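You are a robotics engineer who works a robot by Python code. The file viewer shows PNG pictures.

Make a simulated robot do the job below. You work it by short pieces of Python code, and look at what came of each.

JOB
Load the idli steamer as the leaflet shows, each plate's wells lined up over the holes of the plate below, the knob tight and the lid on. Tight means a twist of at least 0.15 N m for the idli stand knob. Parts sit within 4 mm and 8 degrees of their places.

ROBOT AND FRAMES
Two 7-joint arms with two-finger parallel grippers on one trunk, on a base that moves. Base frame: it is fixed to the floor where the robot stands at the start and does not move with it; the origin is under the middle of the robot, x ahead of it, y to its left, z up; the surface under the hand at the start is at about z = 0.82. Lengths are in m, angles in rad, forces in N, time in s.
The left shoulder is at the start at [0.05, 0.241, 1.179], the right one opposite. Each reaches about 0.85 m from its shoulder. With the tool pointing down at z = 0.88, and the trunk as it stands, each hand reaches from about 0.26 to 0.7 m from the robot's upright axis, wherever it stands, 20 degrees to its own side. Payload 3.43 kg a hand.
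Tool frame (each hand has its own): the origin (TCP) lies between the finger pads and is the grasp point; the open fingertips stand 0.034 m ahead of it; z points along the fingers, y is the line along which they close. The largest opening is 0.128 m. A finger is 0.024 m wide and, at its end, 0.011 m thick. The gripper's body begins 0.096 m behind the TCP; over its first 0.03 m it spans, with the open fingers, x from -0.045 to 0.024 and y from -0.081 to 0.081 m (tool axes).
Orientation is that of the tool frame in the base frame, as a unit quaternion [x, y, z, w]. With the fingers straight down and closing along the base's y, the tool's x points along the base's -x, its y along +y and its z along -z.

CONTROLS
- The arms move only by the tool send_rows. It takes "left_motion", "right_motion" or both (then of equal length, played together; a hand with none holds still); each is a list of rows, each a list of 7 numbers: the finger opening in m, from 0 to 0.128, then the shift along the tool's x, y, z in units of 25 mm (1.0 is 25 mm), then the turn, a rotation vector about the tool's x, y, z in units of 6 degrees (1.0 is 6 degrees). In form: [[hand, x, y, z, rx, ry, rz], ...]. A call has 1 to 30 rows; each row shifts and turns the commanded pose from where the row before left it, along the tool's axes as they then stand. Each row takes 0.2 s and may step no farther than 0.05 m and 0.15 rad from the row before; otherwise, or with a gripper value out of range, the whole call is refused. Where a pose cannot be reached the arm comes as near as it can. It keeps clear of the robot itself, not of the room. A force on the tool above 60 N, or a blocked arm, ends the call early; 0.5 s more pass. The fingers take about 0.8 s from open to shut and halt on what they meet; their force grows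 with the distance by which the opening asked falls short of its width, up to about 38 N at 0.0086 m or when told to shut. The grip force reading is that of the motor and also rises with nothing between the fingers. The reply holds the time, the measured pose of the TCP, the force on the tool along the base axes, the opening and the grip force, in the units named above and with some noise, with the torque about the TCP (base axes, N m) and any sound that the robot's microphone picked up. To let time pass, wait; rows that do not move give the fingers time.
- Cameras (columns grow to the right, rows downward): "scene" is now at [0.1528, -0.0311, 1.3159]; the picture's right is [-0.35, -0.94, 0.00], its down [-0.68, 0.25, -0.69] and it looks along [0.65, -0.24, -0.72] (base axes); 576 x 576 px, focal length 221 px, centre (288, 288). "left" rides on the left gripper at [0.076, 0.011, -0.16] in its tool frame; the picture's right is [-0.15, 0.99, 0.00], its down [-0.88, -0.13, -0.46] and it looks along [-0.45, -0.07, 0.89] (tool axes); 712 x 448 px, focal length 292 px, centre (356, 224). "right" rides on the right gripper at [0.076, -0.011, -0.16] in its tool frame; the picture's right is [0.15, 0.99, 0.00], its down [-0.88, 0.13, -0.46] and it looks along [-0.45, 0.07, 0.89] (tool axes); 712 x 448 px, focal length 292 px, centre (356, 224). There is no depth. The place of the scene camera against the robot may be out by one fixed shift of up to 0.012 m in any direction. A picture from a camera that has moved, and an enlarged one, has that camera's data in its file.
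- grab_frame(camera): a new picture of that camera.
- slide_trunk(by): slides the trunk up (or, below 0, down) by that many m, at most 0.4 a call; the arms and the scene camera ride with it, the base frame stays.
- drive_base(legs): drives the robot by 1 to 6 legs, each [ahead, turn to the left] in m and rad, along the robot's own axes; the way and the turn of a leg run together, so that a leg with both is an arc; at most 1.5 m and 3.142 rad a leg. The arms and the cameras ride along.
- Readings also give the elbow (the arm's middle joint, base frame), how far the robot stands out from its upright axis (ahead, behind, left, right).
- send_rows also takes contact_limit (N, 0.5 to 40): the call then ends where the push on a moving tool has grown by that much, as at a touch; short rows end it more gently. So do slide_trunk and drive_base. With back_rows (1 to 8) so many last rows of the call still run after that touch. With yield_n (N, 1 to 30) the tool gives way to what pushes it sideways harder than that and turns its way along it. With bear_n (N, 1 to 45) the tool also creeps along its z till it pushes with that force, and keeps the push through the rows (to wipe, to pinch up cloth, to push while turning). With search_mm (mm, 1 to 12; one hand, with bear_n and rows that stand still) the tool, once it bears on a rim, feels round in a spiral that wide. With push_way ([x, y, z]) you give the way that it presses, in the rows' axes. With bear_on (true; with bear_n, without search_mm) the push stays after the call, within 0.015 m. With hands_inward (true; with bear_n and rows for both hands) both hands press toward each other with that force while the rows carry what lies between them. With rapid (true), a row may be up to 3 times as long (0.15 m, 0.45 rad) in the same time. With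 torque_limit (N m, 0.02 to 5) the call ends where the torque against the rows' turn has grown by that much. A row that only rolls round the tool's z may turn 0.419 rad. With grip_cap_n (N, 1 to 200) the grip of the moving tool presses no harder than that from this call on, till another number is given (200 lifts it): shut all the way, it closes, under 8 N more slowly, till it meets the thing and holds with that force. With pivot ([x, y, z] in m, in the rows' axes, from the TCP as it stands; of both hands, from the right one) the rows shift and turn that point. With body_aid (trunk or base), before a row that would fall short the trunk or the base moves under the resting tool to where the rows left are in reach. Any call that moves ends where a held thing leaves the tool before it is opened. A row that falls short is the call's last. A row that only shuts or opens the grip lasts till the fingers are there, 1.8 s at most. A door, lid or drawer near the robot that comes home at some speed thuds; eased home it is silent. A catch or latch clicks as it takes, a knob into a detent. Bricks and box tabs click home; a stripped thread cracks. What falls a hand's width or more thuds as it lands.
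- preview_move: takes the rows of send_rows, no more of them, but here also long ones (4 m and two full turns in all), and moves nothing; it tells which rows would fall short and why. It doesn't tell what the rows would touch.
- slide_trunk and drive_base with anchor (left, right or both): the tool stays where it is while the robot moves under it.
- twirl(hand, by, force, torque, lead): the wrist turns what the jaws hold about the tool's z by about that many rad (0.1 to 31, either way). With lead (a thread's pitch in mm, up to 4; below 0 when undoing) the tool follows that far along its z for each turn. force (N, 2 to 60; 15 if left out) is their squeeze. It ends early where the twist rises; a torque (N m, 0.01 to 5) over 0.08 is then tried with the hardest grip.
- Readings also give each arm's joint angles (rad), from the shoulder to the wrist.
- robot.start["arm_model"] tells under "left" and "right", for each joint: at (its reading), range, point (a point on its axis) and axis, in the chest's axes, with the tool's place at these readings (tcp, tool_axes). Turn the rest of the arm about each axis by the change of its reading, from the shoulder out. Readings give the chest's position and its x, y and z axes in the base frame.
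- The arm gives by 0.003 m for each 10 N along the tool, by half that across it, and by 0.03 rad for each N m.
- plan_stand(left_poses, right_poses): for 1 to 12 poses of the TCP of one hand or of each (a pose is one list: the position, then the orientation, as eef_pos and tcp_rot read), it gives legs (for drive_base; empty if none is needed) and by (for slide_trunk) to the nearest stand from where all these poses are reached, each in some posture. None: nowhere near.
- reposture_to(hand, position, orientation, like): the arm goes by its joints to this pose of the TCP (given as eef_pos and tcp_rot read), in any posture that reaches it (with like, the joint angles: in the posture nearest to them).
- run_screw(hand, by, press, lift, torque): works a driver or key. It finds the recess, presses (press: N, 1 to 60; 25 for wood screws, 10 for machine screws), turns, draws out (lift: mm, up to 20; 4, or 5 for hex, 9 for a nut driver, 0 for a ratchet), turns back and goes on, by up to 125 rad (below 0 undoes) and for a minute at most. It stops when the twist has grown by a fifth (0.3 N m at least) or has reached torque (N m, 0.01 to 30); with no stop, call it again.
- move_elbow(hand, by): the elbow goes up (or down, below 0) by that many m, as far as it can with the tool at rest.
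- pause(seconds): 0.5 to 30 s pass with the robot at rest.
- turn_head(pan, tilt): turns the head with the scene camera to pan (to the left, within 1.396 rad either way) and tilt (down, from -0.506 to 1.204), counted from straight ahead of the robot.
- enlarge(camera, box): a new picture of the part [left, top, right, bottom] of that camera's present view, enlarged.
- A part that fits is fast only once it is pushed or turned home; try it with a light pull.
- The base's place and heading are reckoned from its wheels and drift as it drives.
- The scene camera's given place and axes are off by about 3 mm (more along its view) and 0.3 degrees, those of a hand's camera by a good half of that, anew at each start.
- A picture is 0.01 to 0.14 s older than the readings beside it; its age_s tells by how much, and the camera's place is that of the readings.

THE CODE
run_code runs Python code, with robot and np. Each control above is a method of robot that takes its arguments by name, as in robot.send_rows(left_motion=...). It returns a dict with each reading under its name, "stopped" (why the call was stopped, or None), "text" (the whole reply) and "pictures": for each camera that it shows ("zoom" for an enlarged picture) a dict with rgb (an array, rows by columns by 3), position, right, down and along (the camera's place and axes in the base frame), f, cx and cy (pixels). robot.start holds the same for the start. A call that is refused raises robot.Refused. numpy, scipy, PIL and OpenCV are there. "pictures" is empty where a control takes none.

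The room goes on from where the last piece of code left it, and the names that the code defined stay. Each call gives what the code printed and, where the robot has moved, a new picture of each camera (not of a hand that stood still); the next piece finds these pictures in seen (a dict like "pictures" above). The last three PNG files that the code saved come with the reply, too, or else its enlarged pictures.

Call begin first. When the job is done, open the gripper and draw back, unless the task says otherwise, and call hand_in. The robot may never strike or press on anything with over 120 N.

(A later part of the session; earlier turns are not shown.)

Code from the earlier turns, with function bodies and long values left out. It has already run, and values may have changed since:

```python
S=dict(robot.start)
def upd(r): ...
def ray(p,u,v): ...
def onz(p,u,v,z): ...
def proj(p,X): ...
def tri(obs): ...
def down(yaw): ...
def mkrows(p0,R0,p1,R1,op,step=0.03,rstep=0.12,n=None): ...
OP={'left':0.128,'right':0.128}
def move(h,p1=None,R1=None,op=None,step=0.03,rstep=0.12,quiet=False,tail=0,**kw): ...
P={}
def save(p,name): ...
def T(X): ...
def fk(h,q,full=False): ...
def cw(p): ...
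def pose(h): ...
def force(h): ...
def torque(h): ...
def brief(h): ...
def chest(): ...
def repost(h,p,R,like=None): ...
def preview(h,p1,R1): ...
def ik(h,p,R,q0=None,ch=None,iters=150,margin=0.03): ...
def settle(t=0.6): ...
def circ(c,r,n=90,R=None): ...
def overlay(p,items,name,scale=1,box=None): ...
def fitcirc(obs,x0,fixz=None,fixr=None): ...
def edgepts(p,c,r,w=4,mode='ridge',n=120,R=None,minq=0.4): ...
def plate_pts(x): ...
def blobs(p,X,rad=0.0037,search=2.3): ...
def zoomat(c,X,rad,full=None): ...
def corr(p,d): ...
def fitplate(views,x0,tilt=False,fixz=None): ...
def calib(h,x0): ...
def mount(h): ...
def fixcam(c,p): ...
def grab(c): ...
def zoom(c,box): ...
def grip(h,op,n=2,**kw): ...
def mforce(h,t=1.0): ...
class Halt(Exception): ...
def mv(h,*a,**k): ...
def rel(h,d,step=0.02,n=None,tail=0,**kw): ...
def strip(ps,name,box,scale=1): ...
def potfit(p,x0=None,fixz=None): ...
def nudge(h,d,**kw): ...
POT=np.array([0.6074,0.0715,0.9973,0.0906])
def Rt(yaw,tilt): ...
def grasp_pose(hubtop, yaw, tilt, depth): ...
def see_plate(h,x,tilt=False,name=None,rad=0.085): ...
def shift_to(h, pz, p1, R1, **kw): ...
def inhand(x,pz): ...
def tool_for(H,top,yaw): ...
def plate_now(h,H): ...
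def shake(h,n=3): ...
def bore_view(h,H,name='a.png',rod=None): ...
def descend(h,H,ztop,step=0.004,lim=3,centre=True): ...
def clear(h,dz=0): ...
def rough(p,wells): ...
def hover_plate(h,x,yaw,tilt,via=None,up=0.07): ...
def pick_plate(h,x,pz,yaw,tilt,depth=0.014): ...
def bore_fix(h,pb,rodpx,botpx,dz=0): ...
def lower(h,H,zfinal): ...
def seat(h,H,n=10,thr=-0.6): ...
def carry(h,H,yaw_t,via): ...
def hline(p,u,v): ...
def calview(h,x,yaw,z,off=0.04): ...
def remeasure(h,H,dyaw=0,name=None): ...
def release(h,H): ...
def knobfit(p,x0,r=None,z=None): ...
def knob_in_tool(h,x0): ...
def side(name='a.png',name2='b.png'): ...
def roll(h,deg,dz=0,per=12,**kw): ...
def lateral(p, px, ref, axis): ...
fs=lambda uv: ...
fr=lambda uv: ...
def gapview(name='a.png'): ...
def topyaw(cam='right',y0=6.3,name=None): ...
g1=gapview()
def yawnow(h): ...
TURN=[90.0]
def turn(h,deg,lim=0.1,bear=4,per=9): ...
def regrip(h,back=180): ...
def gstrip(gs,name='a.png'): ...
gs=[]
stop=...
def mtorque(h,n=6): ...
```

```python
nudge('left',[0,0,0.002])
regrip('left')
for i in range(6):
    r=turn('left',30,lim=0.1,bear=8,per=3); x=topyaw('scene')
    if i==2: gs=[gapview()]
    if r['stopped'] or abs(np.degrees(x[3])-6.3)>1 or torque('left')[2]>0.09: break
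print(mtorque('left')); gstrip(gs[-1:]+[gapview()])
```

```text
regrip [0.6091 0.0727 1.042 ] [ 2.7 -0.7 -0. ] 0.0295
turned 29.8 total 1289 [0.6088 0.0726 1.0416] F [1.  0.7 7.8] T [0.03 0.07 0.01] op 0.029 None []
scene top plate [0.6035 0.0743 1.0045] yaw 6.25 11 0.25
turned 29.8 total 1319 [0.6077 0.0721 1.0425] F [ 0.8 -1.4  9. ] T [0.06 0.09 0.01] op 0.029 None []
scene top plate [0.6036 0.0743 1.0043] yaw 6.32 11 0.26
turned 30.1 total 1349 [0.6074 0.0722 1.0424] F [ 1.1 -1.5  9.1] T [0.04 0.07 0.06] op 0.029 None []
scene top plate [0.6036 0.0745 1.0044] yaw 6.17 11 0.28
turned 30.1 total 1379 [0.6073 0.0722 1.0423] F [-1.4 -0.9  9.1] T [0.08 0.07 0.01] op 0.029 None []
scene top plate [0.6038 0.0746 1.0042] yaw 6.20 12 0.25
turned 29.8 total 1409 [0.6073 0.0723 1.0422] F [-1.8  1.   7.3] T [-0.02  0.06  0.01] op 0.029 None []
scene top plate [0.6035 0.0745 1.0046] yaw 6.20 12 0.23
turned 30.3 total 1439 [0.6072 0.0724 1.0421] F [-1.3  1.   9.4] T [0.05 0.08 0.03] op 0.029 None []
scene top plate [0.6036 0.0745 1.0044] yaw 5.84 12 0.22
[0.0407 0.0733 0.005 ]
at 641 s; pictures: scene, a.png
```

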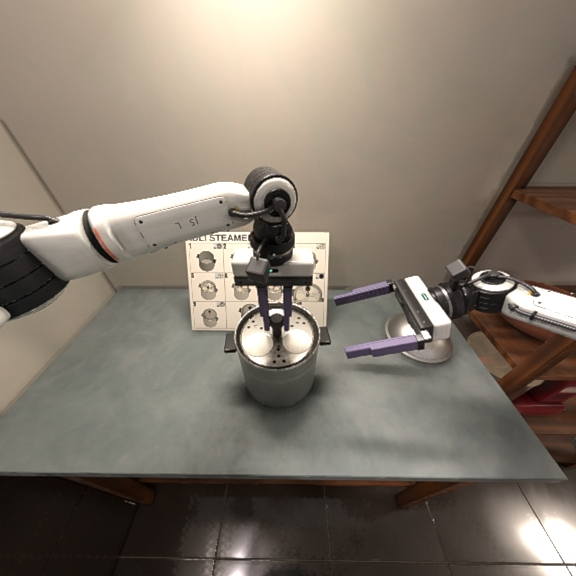

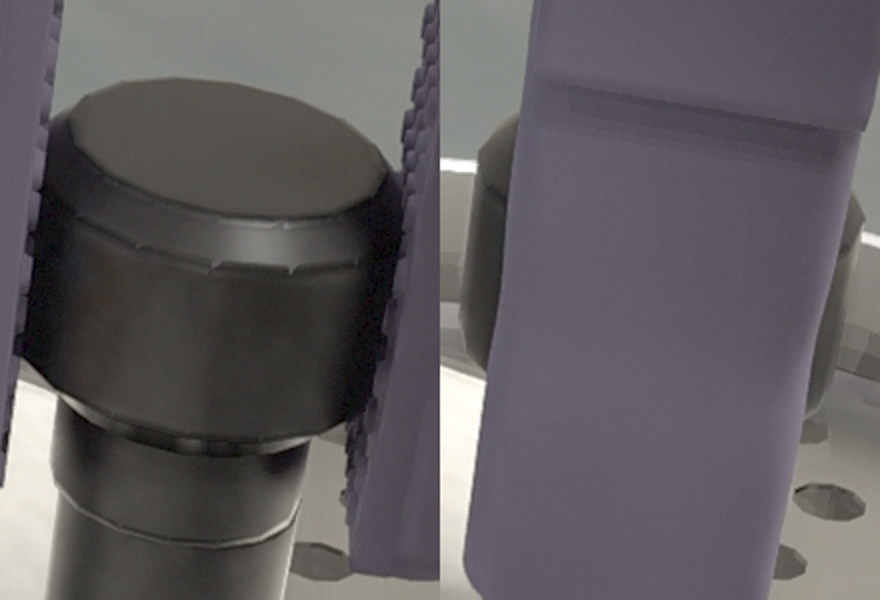

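```python
def regrip(h,back=180,up=0.0):
    f=mforce(h,0.5); nudge(h,[0,0,f[2]*0.0003])
    OP[h]=0.042; upd(robot.send_rows(**{h+'_motion':[[0.042,0,0,0,0,0,0]]*2}))
    r=roll(h,-back,dz=-up,per=20); assert not r['stopped'] and 'reach' not in r['text']; settle(0.6)
    OP[h]=0.0; upd(robot.send_rows(**{h+'_motion':[[0,0,0,0,0,0,0]]*3})); f=mforce(h,0.6); print('regrip',pose(h)[0],f.round(1),S[h+'_opening'])
    return f
regrip('left',180,up=0.005); topyaw('scene')
for i in range(12):
    r=turn('left',6,lim=0.1,bear=8,per=2); x=topyaw('scene')
    if r['stopped'] or abs(np.degrees(x[3])-6.2)>1.5 or torque('left')[2]>0.10: break
print(mtorque('left'))
```

```text
regrip [0.6075 0.0735 1.0454] [ 0.3 -0.6  0. ] 0.0288
scene top plate [0.6038 0.0744 1.0043] yaw 5.82 12 0.22
turned 3.6 total 1443 [0.6076 0.0734 1.0454] F [-2.4  0.4 -0. ] T [ 0.    0.   -0.03] op 0.0288 stopped in row 3 (left hand): the torque grew by the amount asked; the commanded pose is now the measured one []
scene top plate [0.604  0.0744 1.0043] yaw 5.81 12 0.22
[-0.0125  0.0149 -0.035 ]
at 653 s; pictures: scene, left, 888_zoom.png, 892_zoom.png
```

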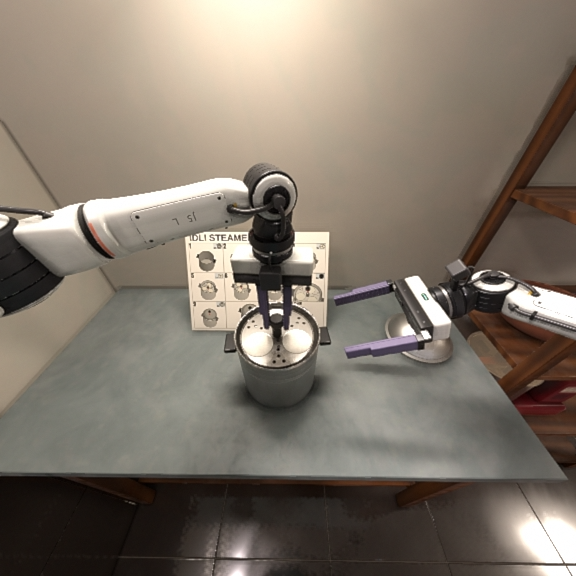

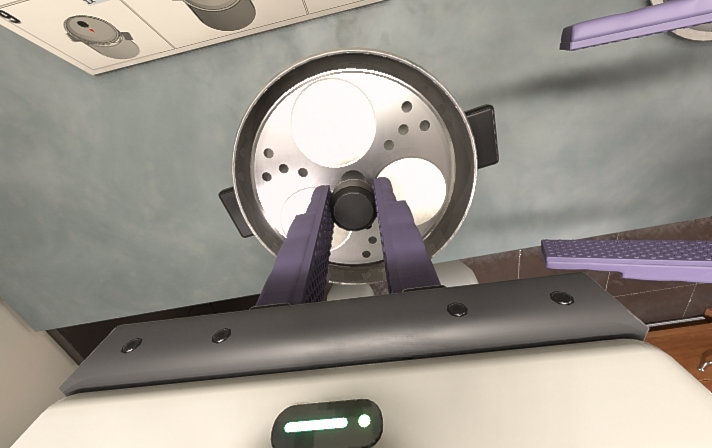

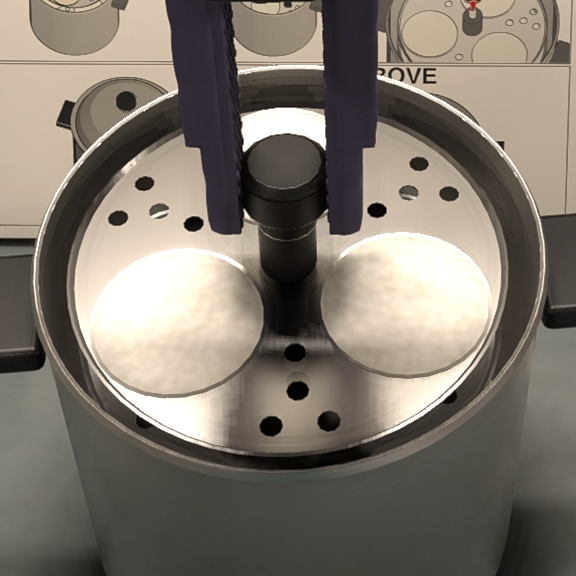

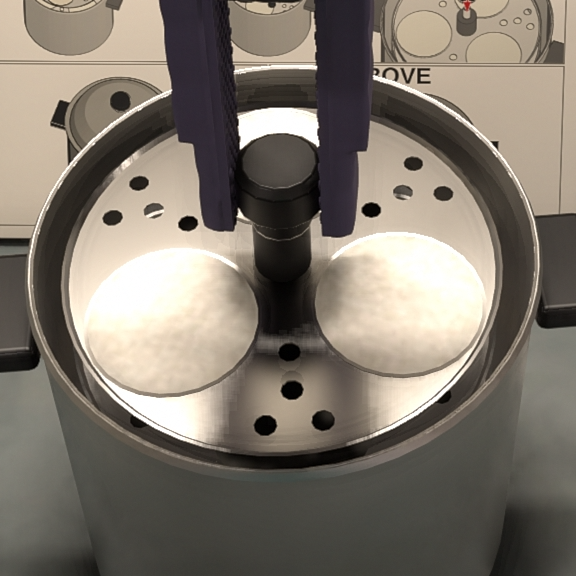

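```python
nudge('left',[0,0,-0.003]); print(mforce('left'))
T0=mtorque('left',4); print('T0',T0, yawnow('left'))
for i in range(30):
    r=roll('left',0.5); T=mtorque('left',3)
    print(i,'yaw %.2f'%yawnow('left'),'T',T.round(3),'F',force('left').round(1),S['left_opening'],[l for l in r['text'].split('\n') if 'heard' in l])
    if T[2]>0.24: break
    if i%4==3:
        x=topyaw('scene')
        if abs(np.degrees(x[3])-5.8)>1.5: break
print(mtorque('left',8)); x=topyaw('scene')
```

```text
[-1.0577 -0.0763  5.78  ]
T0 [ 0.0297  0.1012 -0.03  ] 176.56703463401203
0 yaw 176.21 T [0.065 0.113 0.057] F [-1.5 -0.1  7.9] 0.0288 []
1 yaw 175.87 T [0.063 0.129 0.027] F [-1.4  0.8  7.2] 0.0288 []
2 yaw 175.29 T [0.048 0.113 0.057] F [-0.6  0.6  7.7] 0.0288 []
3 yaw 174.70 T [0.031 0.089 0.033] F [-0.8 -0.3  6.3] 0.0288 []
scene top plate [0.6042 0.0743 1.0042] yaw 5.43 12 0.22
4 yaw 174.45 T [0.029 0.085 0.057] F [-1.1  0.7  5.4] 0.0288 []
5 yaw 173.98 T [0.044 0.122 0.05 ] F [-0.6  0.7  7.1] 0.0288 []
6 yaw 173.40 T [0.056 0.12  0.03 ] F [-1.8 -0.2  8. ] 0.0288 []
7 yaw 172.92 T [0.056 0.12  0.04 ] F [-0.   0.4  7. ] 0.0288 []
scene top plate [0.6042 0.0743 1.0043] yaw 4.94 12 0.21
8 yaw 172.45 T [0.042 0.09  0.05 ] F [-1.1 -0.1  6.4] 0.0288 []
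9 yaw 171.98 T [0.065 0.123 0.067] F [-0.5  0.2  7.9] 0.0288 []
10 yaw 171.40 T [0.071 0.125 0.04 ] F [-1.8  1.2  7.2] 0.0288 []
11 yaw 170.81 T [0.059 0.131 0.073] F [-0.6  1.8  6.7] 0.0288 []
scene top plate [0.6044 0.0743 1.0042] yaw 4.33 12 0.20
12 yaw 170.56 T [0.057 0.116 0.053] F [-1.4  0.4  8. ] 0.0288 []
13 yaw 169.87 T [0.026 0.134 0.053] F [-1.6  0.5  7. ] 0.0288 []
14 yaw 169.51 T [0.052 0.111 0.047] F [-1.1 -0.1  5.8] 0.0288 []
15 yaw 168.89 T [0.029 0.085 0.03 ] F [-0.4 -0.   6. ] 0.0288 []
scene top plate [0.6046 0.0742 1.0041] yaw 3.76 12 0.19
[0.0364 0.101  0.03  ]
scene top plate [0.6047 0.0742 1.0041] yaw 3.73 12 0.19
at 690 s; pictures: scene, left, 959_zoom.png, 977_zoom.png, 987_zoom.png
```

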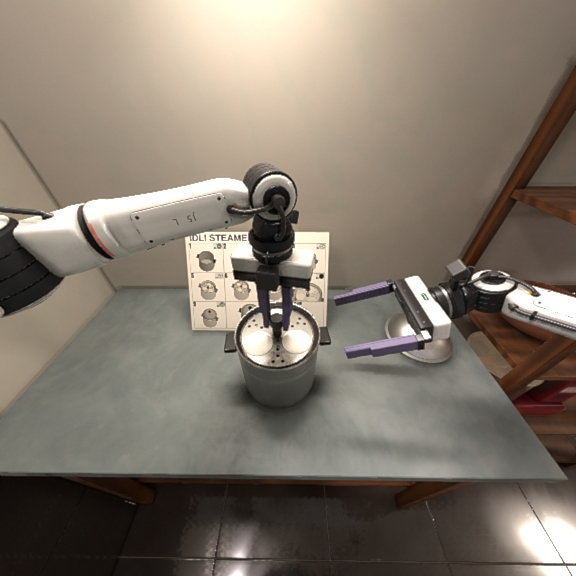

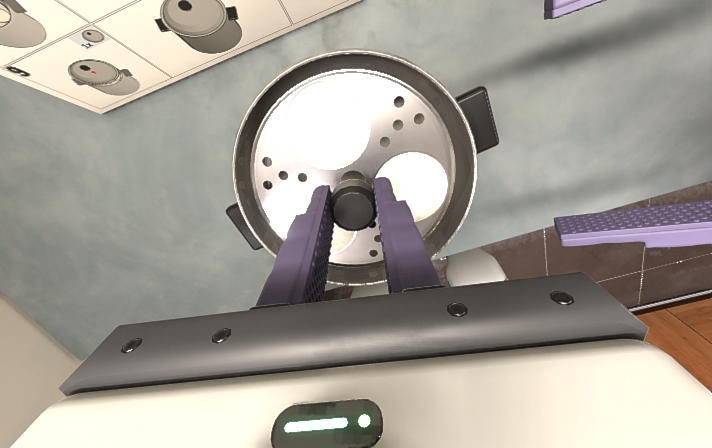

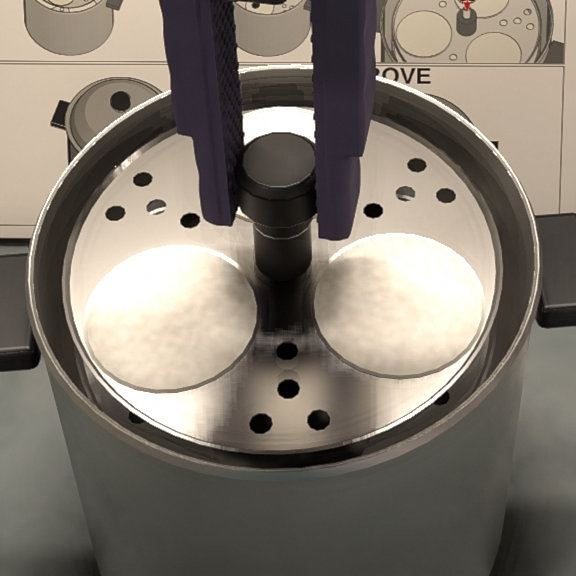

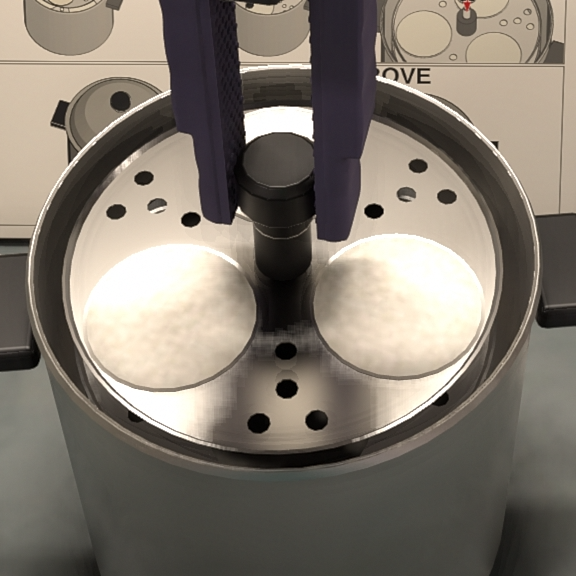

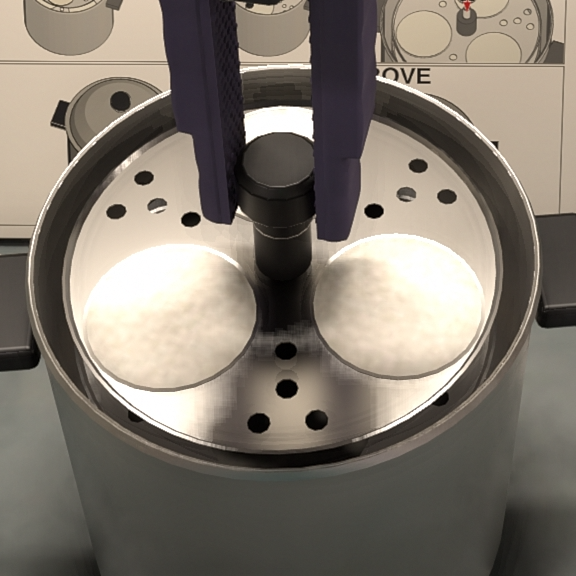

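```python
def stackview(name,pz=None):
    pz=pz or zoom('scene',[228,290,328,390])
    x=np.array([0.6040,0.0743,1.0042,np.radians(5)])
    for s in (3.0,2.3):
        d=blobs(pz,plate_pts(x),search=s); x,e=fitplate([(pz,d)],x)
    print(x[:3],np.degrees(x[3]),len(d),e)
    x4=x+[0,0,-0.0305,np.radians(60)]
    p2=dict(pz); p2['rgb']=(255*(pz['rgb']/255.)**0.5).astype(np.uint8)
    it=[(circ(c,0.0037,16),'red') for c in plate_pts(x4)]
    overlay(p2,it,name,3,box=(70,300,510,470)); return x,pz
stackview('a.png',P['stack_s']); x,pz=stackview('b.png')
```

```text
[0.6041 0.0744 1.0042] 6.4530224860660885 12 0.2215351433348565
[0.6047 0.0742 1.0042] 3.7354920229174082 12 0.19816965434954342
at 690 s; pictures: a.png, b.png
```

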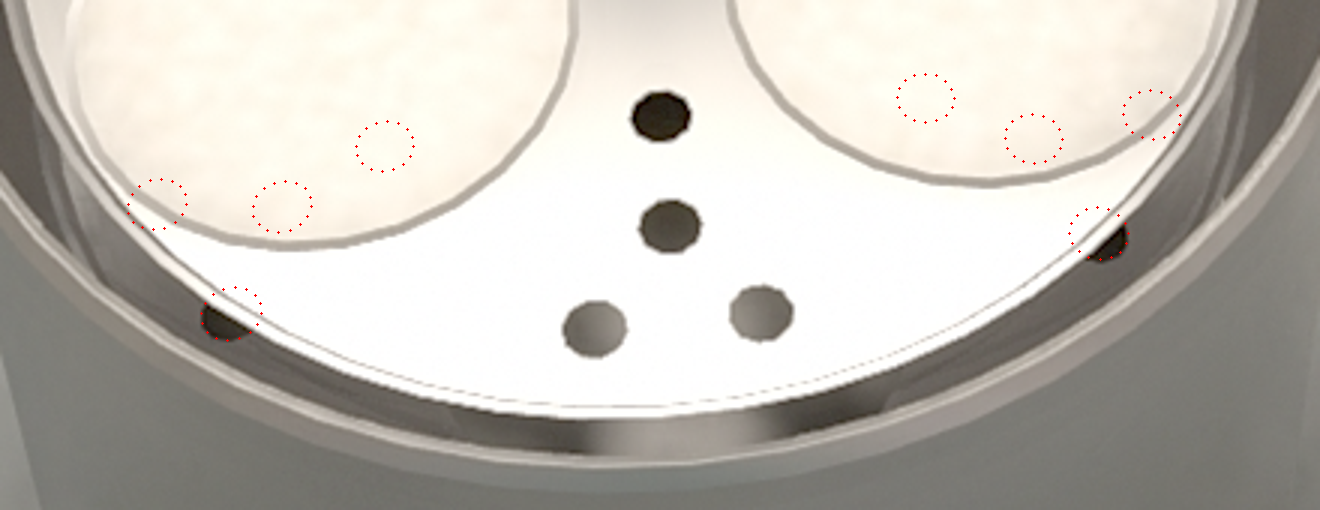

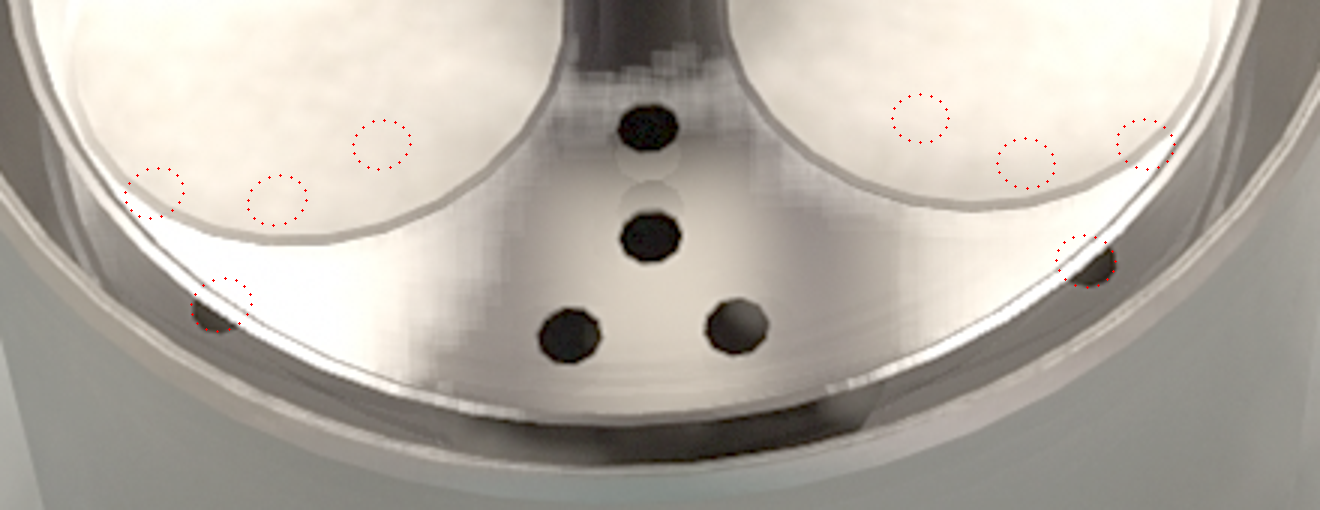

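```python
def yaw5(pz=None):
    pz=pz or zoom('scene',[228,290,328,390]); x=np.array([0.6043,0.0743,1.0042,np.radians(Y5[0])])
    for s in (3.2,2.3):
        d=blobs(pz,plate_pts(x),search=s)
        if len(d)<4: print('few holes'); return None
        x,e=fitplate([(pz,d)],x)
    Y5[0]=np.degrees(x[3]); print('  stack',x[:2],'yaw %.2f'%Y5[0],len(d)); return x
Y5=[3.7]
r=upd(robot.send_rows(left_motion=[[0,0,0,0,0,0,0]]*5,bear_n=16)); print(force('left'),torque('left'),yawnow('left')); yaw5()
y0=yawnow('left')
r=roll('left',10,per=2.5,bear_n=16,torque_limit=0.2); print(r['stopped'],'turned',y0-yawnow('left'),force('left'),torque('left'),[l for l in r['text'].split('\n') if 'heard' in l])
yaw5()
for i in range(4): settle(0.5); print(torque('left'),force('left'))
yaw5()
```

```text
[-2.2731  2.1525 14.2   ] [0.0709 0.1854 0.01  ] 168.89234715495485
  stack [0.6047 0.0742] yaw 3.73 12
None turned 10.115742477635223 [-2.5378  1.4177 14.8   ] [ 0.0863 -0.0324  0.16  ] []
  stack [0.6047 0.0741] yaw 3.15 12
[ 0.1162 -0.0854  0.05  ] [-2.3668  0.9478 14.3   ]
[ 0.1008 -0.1016  0.06  ] [-2.384  1.58  15.4  ]
[ 0.1119 -0.0444  0.04  ] [-2.2814  1.2981 14.9   ]
[ 0.1094 -0.0666  0.04  ] [-1.786   1.6912 14.2   ]
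  stack [0.6048 0.074 ] yaw 3.04 12
at 695 s; pictures: scene, left, 991_zoom.png, 993_zoom.png, 998_zoom.png
```

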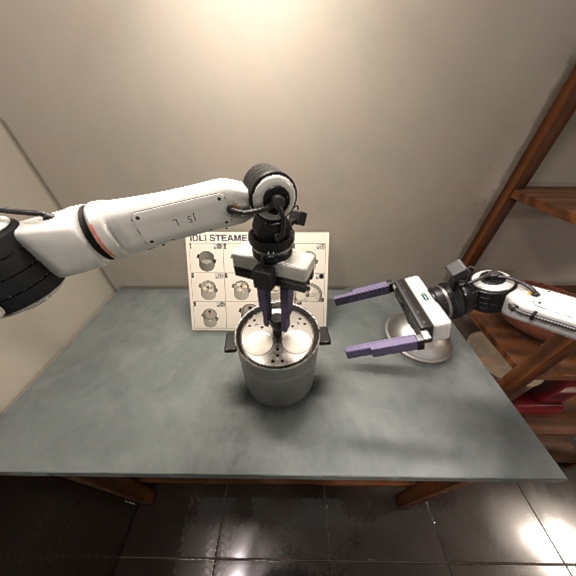

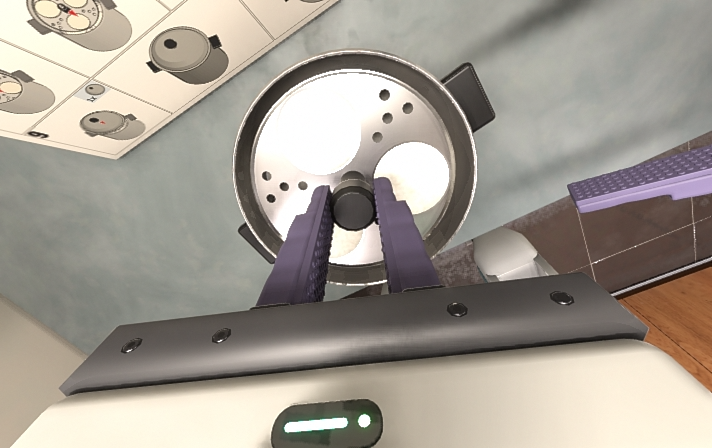

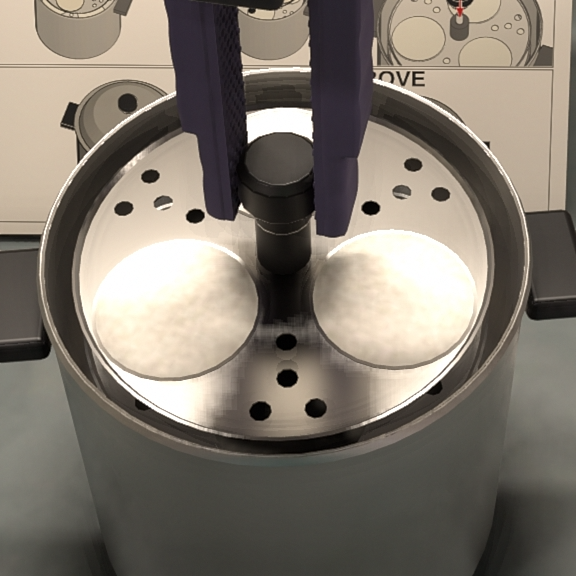

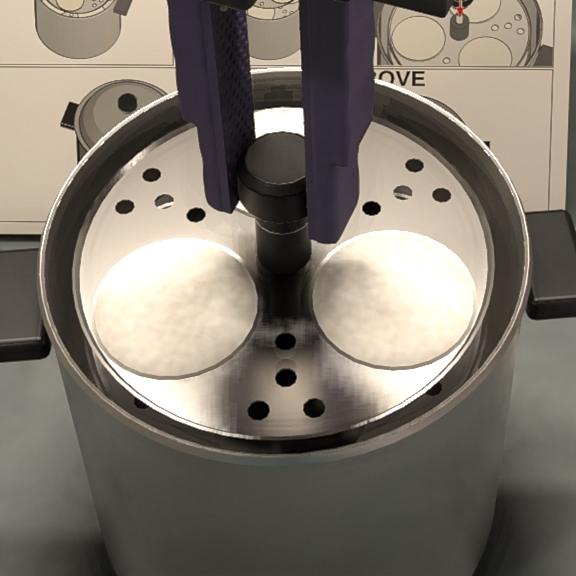

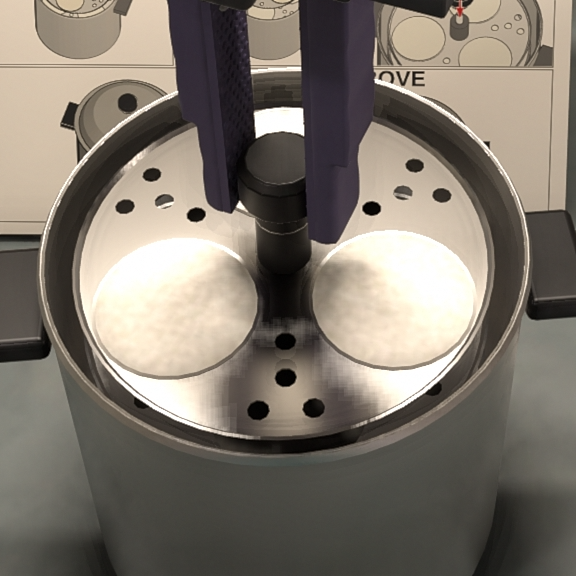

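```python
print('before',torque('left'))
y0=yawnow('left')
r=roll('left',12.5,per=2.5,bear_n=16,torque_limit=0.25); print(r['stopped'],'turned',y0-yawnow('left'),force('left'),torque('left'),[l for l in r['text'].split('\n') if 'heard' in l])
yaw5()
```

```text
before [ 0.1094 -0.0666  0.04  ]
None turned 11.757260059291326 [-2.0765  1.9047 17.2   ] [-0.2042  0.1811  0.2   ] []
  stack [0.605  0.0739] yaw 2.16 12
at 698 s; pictures: scene, left, 1001_zoom.png
```

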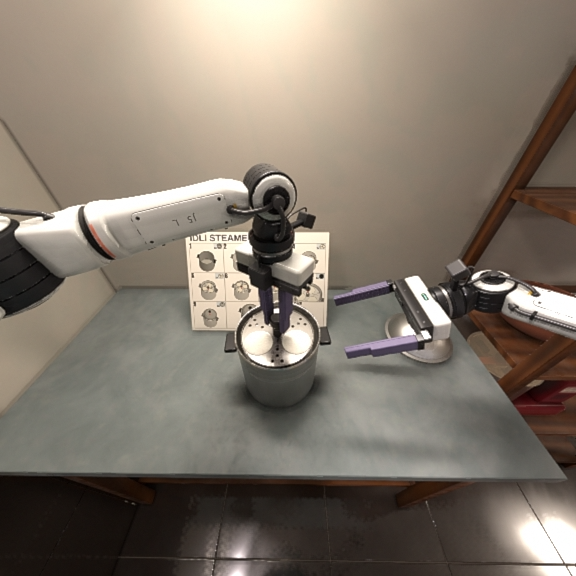

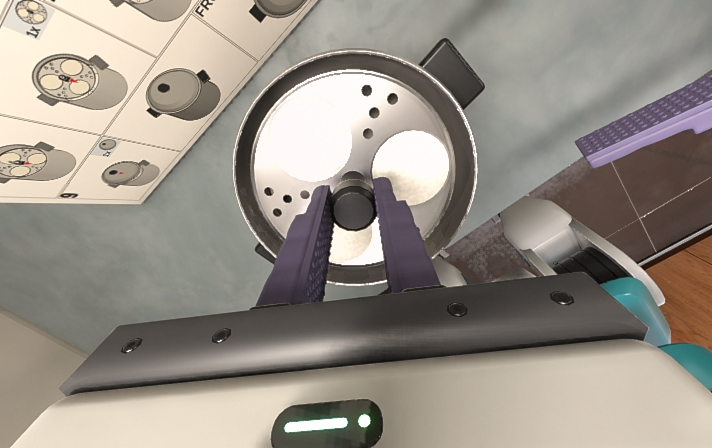

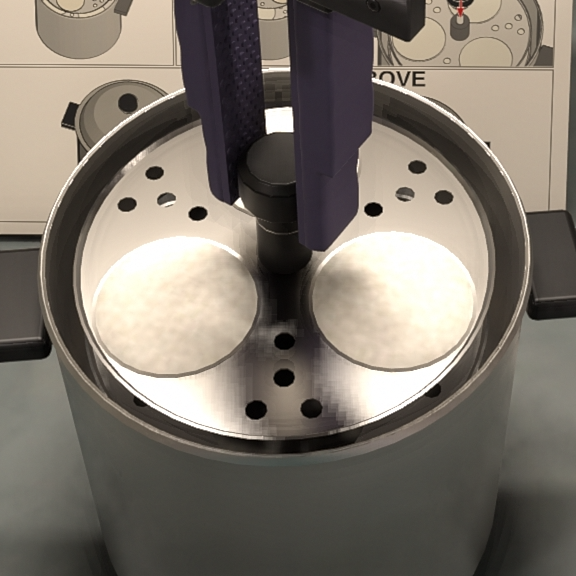

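```python
def centring(h,name=None):
    x0=np.array([0.609,0.072,1.006,np.radians(Y5[0])])
    x,pz,d=see_plate(h,x0,rad=0.10,name=name); xp,e=potfit(pz)
    print('  pot',xp[:3],'e %.2f'%(e*1000),'stack-pot mm',(x[:2]-xp[:2])*1000,'dz',x[2]-xp[2]); return x,xp
centring('left','a.png'); print(mforce('left'),torque('left'))
```

```text
plate [0.6087 0.0714 1.0075] yaw 2.19 tilt [] n 7 rms 0.17
  pot [0.6076 0.0701 0.997 ] e 0.04 stack-pot mm [1.116 1.308] dz 0.010509276674204537
[-1.9791  1.6954 16.44  ] [-0.1795  0.2007  0.07  ]
at 699 s; pictures: scene, a.png
```

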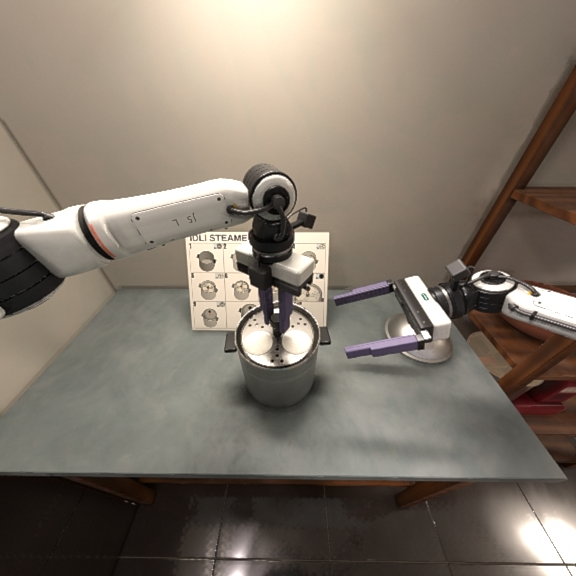

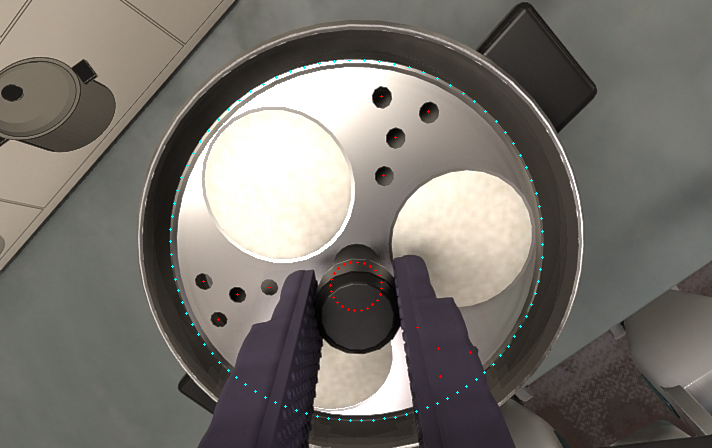

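```python
nudge('left',[-0.0008,0.0,0]); print('before',force('left'),torque('left'))
y0=yawnow('left')
r=roll('left',14,per=3.5,bear_n=16,torque_limit=0.28); print(r['stopped'],'turned',y0-yawnow('left'),force('left'),torque('left'),[l for l in r['text'].split('\n') if 'heard' in l])
yaw5()
```

```text
before [ 1.478  0.325 16.2  ] [-0.0897  0.1589  0.04  ]
None turned 13.611433860687043 [-0.3333  0.6236 15.8   ] [-0.1145  0.0222  0.19  ] []
  stack [0.605  0.0739] yaw 1.17 11
at 701 s; pictures: scene, left, 1009_zoom.png
```

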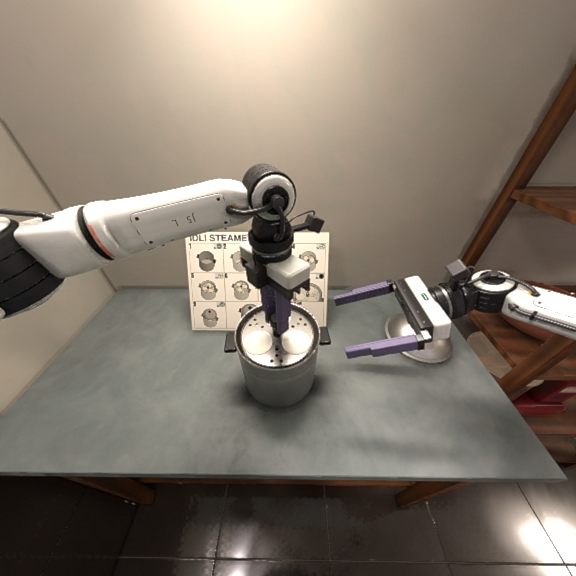

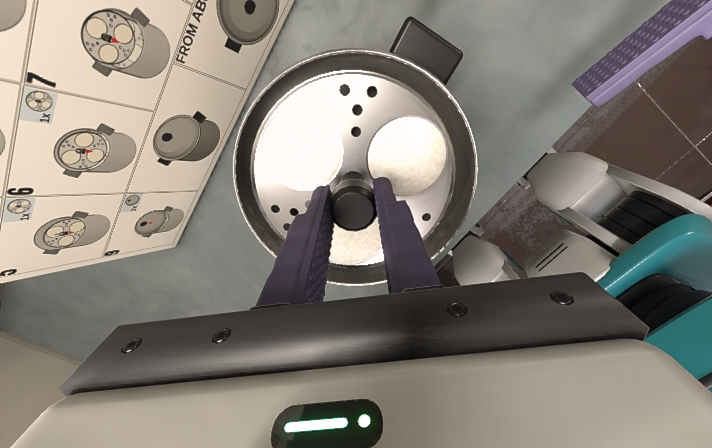

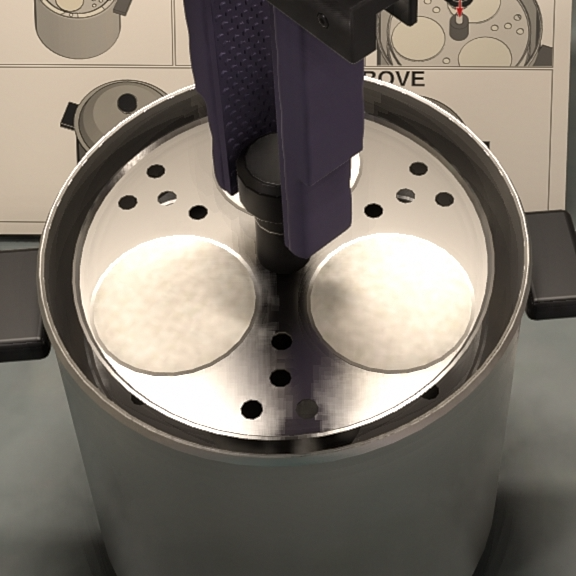

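```python
print('before',mtorque('left',3))
y0=yawnow('left')
r=roll('left',6,per=1.2,torque_limit=0.2); print(r['stopped'],'turned',y0-yawnow('left'),force('left'),torque('left'),[l for l in r['text'].split('\n') if 'heard' in l])
yaw5()
kb=zoom('left',[303,175,403,238])
```

```text
before [-0.1407  0.0162  0.0667]
None turned 5.594561336680286 [ 0.8113  1.5722 16.2   ] [-0.1239  0.0188  0.19  ] []
  stack [0.6052 0.0738] yaw 0.21 11
at 704 s; pictures: scene, left, 1015_zoom.png, 1016_zoom.png
```

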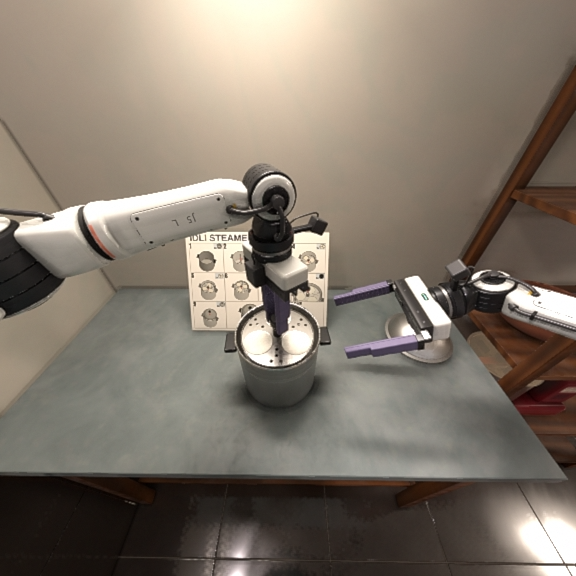

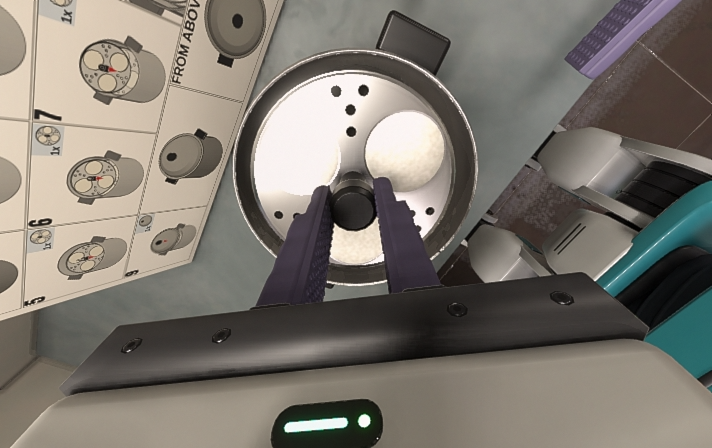

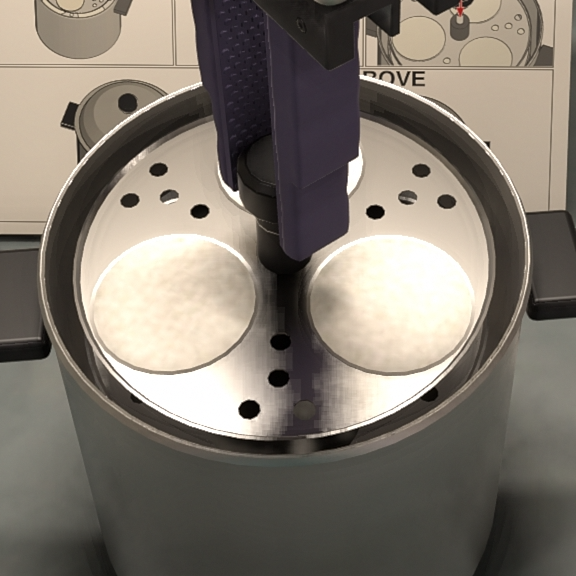

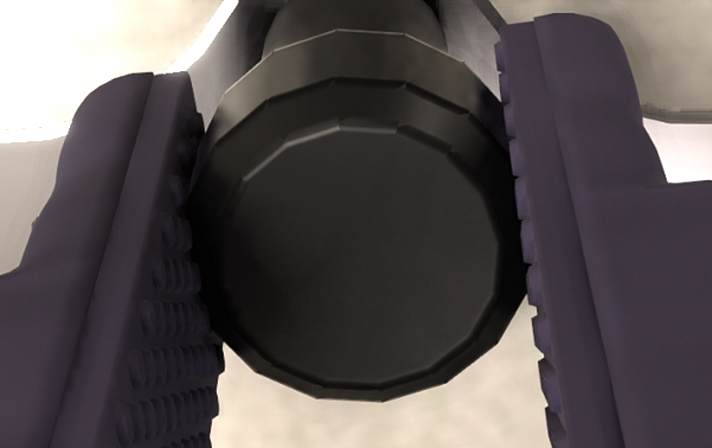

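```python
k0=kb; s0=zoom('right',[330,60,400,130]); y0=yawnow('left'); print('before',torque('left'))
r=roll('left',18,per=6,torque_limit=0.3); print(r['stopped'],'turned',y0-yawnow('left'),force('left'),torque('left'),S['left_opening'],[l for l in r['text'].split('\n') if 'heard' in l])
k1=zoom('left',[303,175,403,238]); s1=zoom('right',[330,60,400,130])
yaw5()
gam=lambda p: dict(rgb=(255*(p['rgb']/255.)**0.5).astype(np.uint8))
strip([gam(k0),gam(k1)],'a.png',(156,0,556,448),1.6)
strip([gam(s0),gam(s1)],'b.png',(0,0,s0['rgb'].shape[1],s0['rgb'].shape[0]),1.2)
```

```text
before [-0.1239  0.0188  0.19  ]
None turned 18.127390266037082 [-0.9575  2.6312 16.2   ] [-0.1512 -0.0231  0.24  ] 0.0287 []
  stack [0.605  0.0738] yaw -0.34 10
at 705 s; pictures: scene, left, a.png, b.png
```

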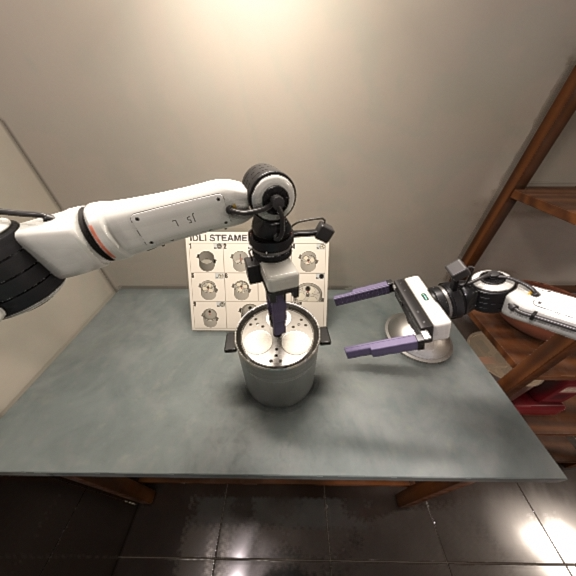

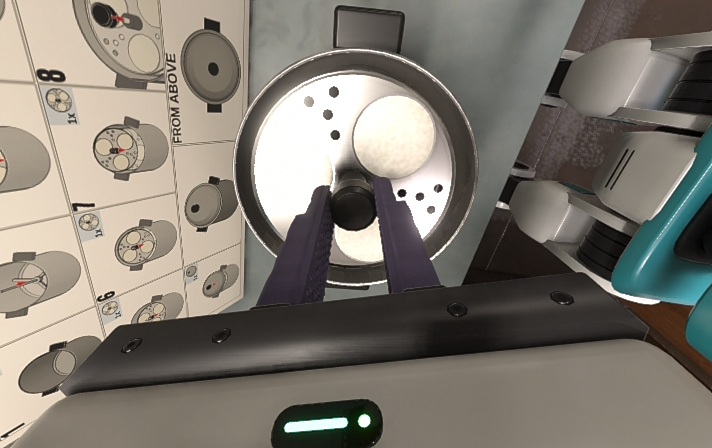

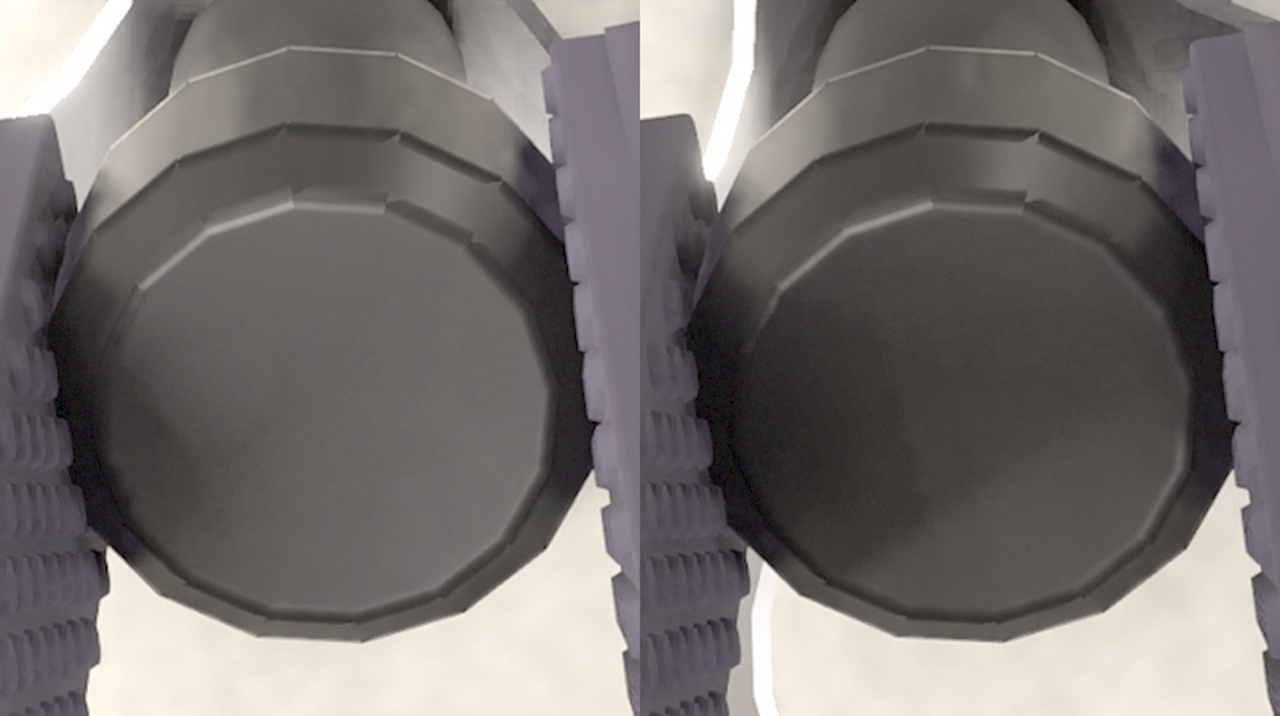

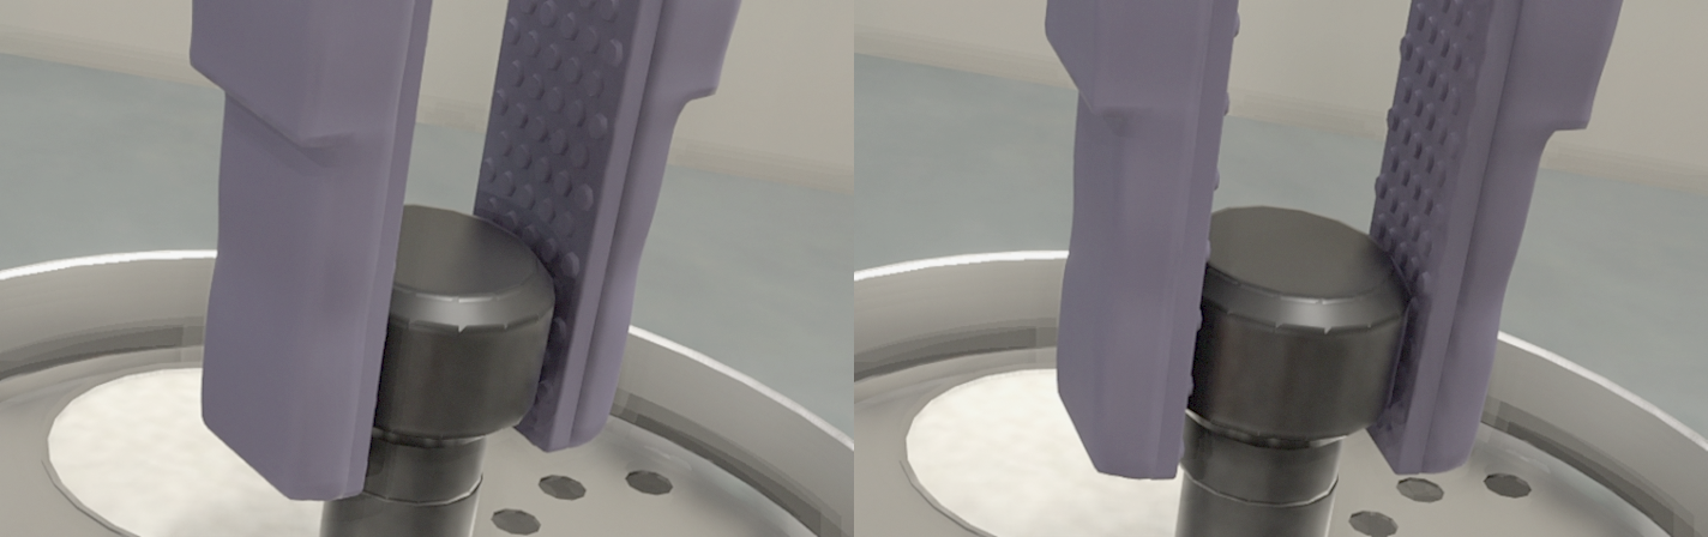

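```python
f=mforce('left'); print(f,torque('left'))
nudge('left',[0,0,0.0025]); f=mforce('left'); print(f)
nudge('left',[0,0,max(0,f[2])*0.0003]); print(mforce('left'))
grip('left',0.05,n=2)
rel('left',[0,0,0.03],step=0.006,contact_limit=4)
mv('right',[0.58,-0.20,1.10],Rt(-100,40))
mv('left',[POT[0],POT[1]+0.06,1.14],down(np.radians(90)),op=0.128); settle(); brief('left')
yaw5(); x,xp=centring('left','a.png')
ph=zoomat('left',[POT[0],POT[1],0.98],0.125); P['ph']=ph; overlay(ph,[],'b.png',2)
```

```text
[-0.6019  2.005  16.08  ] [-0.1273  0.0282  0.11  ]
[-0.7719  1.624  10.69  ]
[ 1.9278 -1.4374  4.77  ]
left pos [0.6084 0.0715 1.0456] z [ 0.0055 -0.0071 -1.    ] yaw 108.5 F [ 0.  -0.6  0. ] T [-0.04 -0.04  0.01] op 0.0498 ff 0.2 stop: None
left pos [0.6072 0.1302 1.1423] z [-0.0023 -0.0033 -1.    ] yaw 89.7 F [ 0.1  0.3 -0.5] T [-0.    0.03  0.02] op 0.1279 ff 0.1 stop: None
  stack [0.6051 0.0738] yaw -0.67 12
plate [0.6089 0.0716 1.0061] yaw -0.67 tilt [] n 8 rms 0.14
  pot [0.6071 0.0707 0.9976] e 0.03 stack-pot mm [1.7569 0.9153] dz 0.008544876654543732
at 715 s; pictures: scene, right, left, a.png, b.png
```

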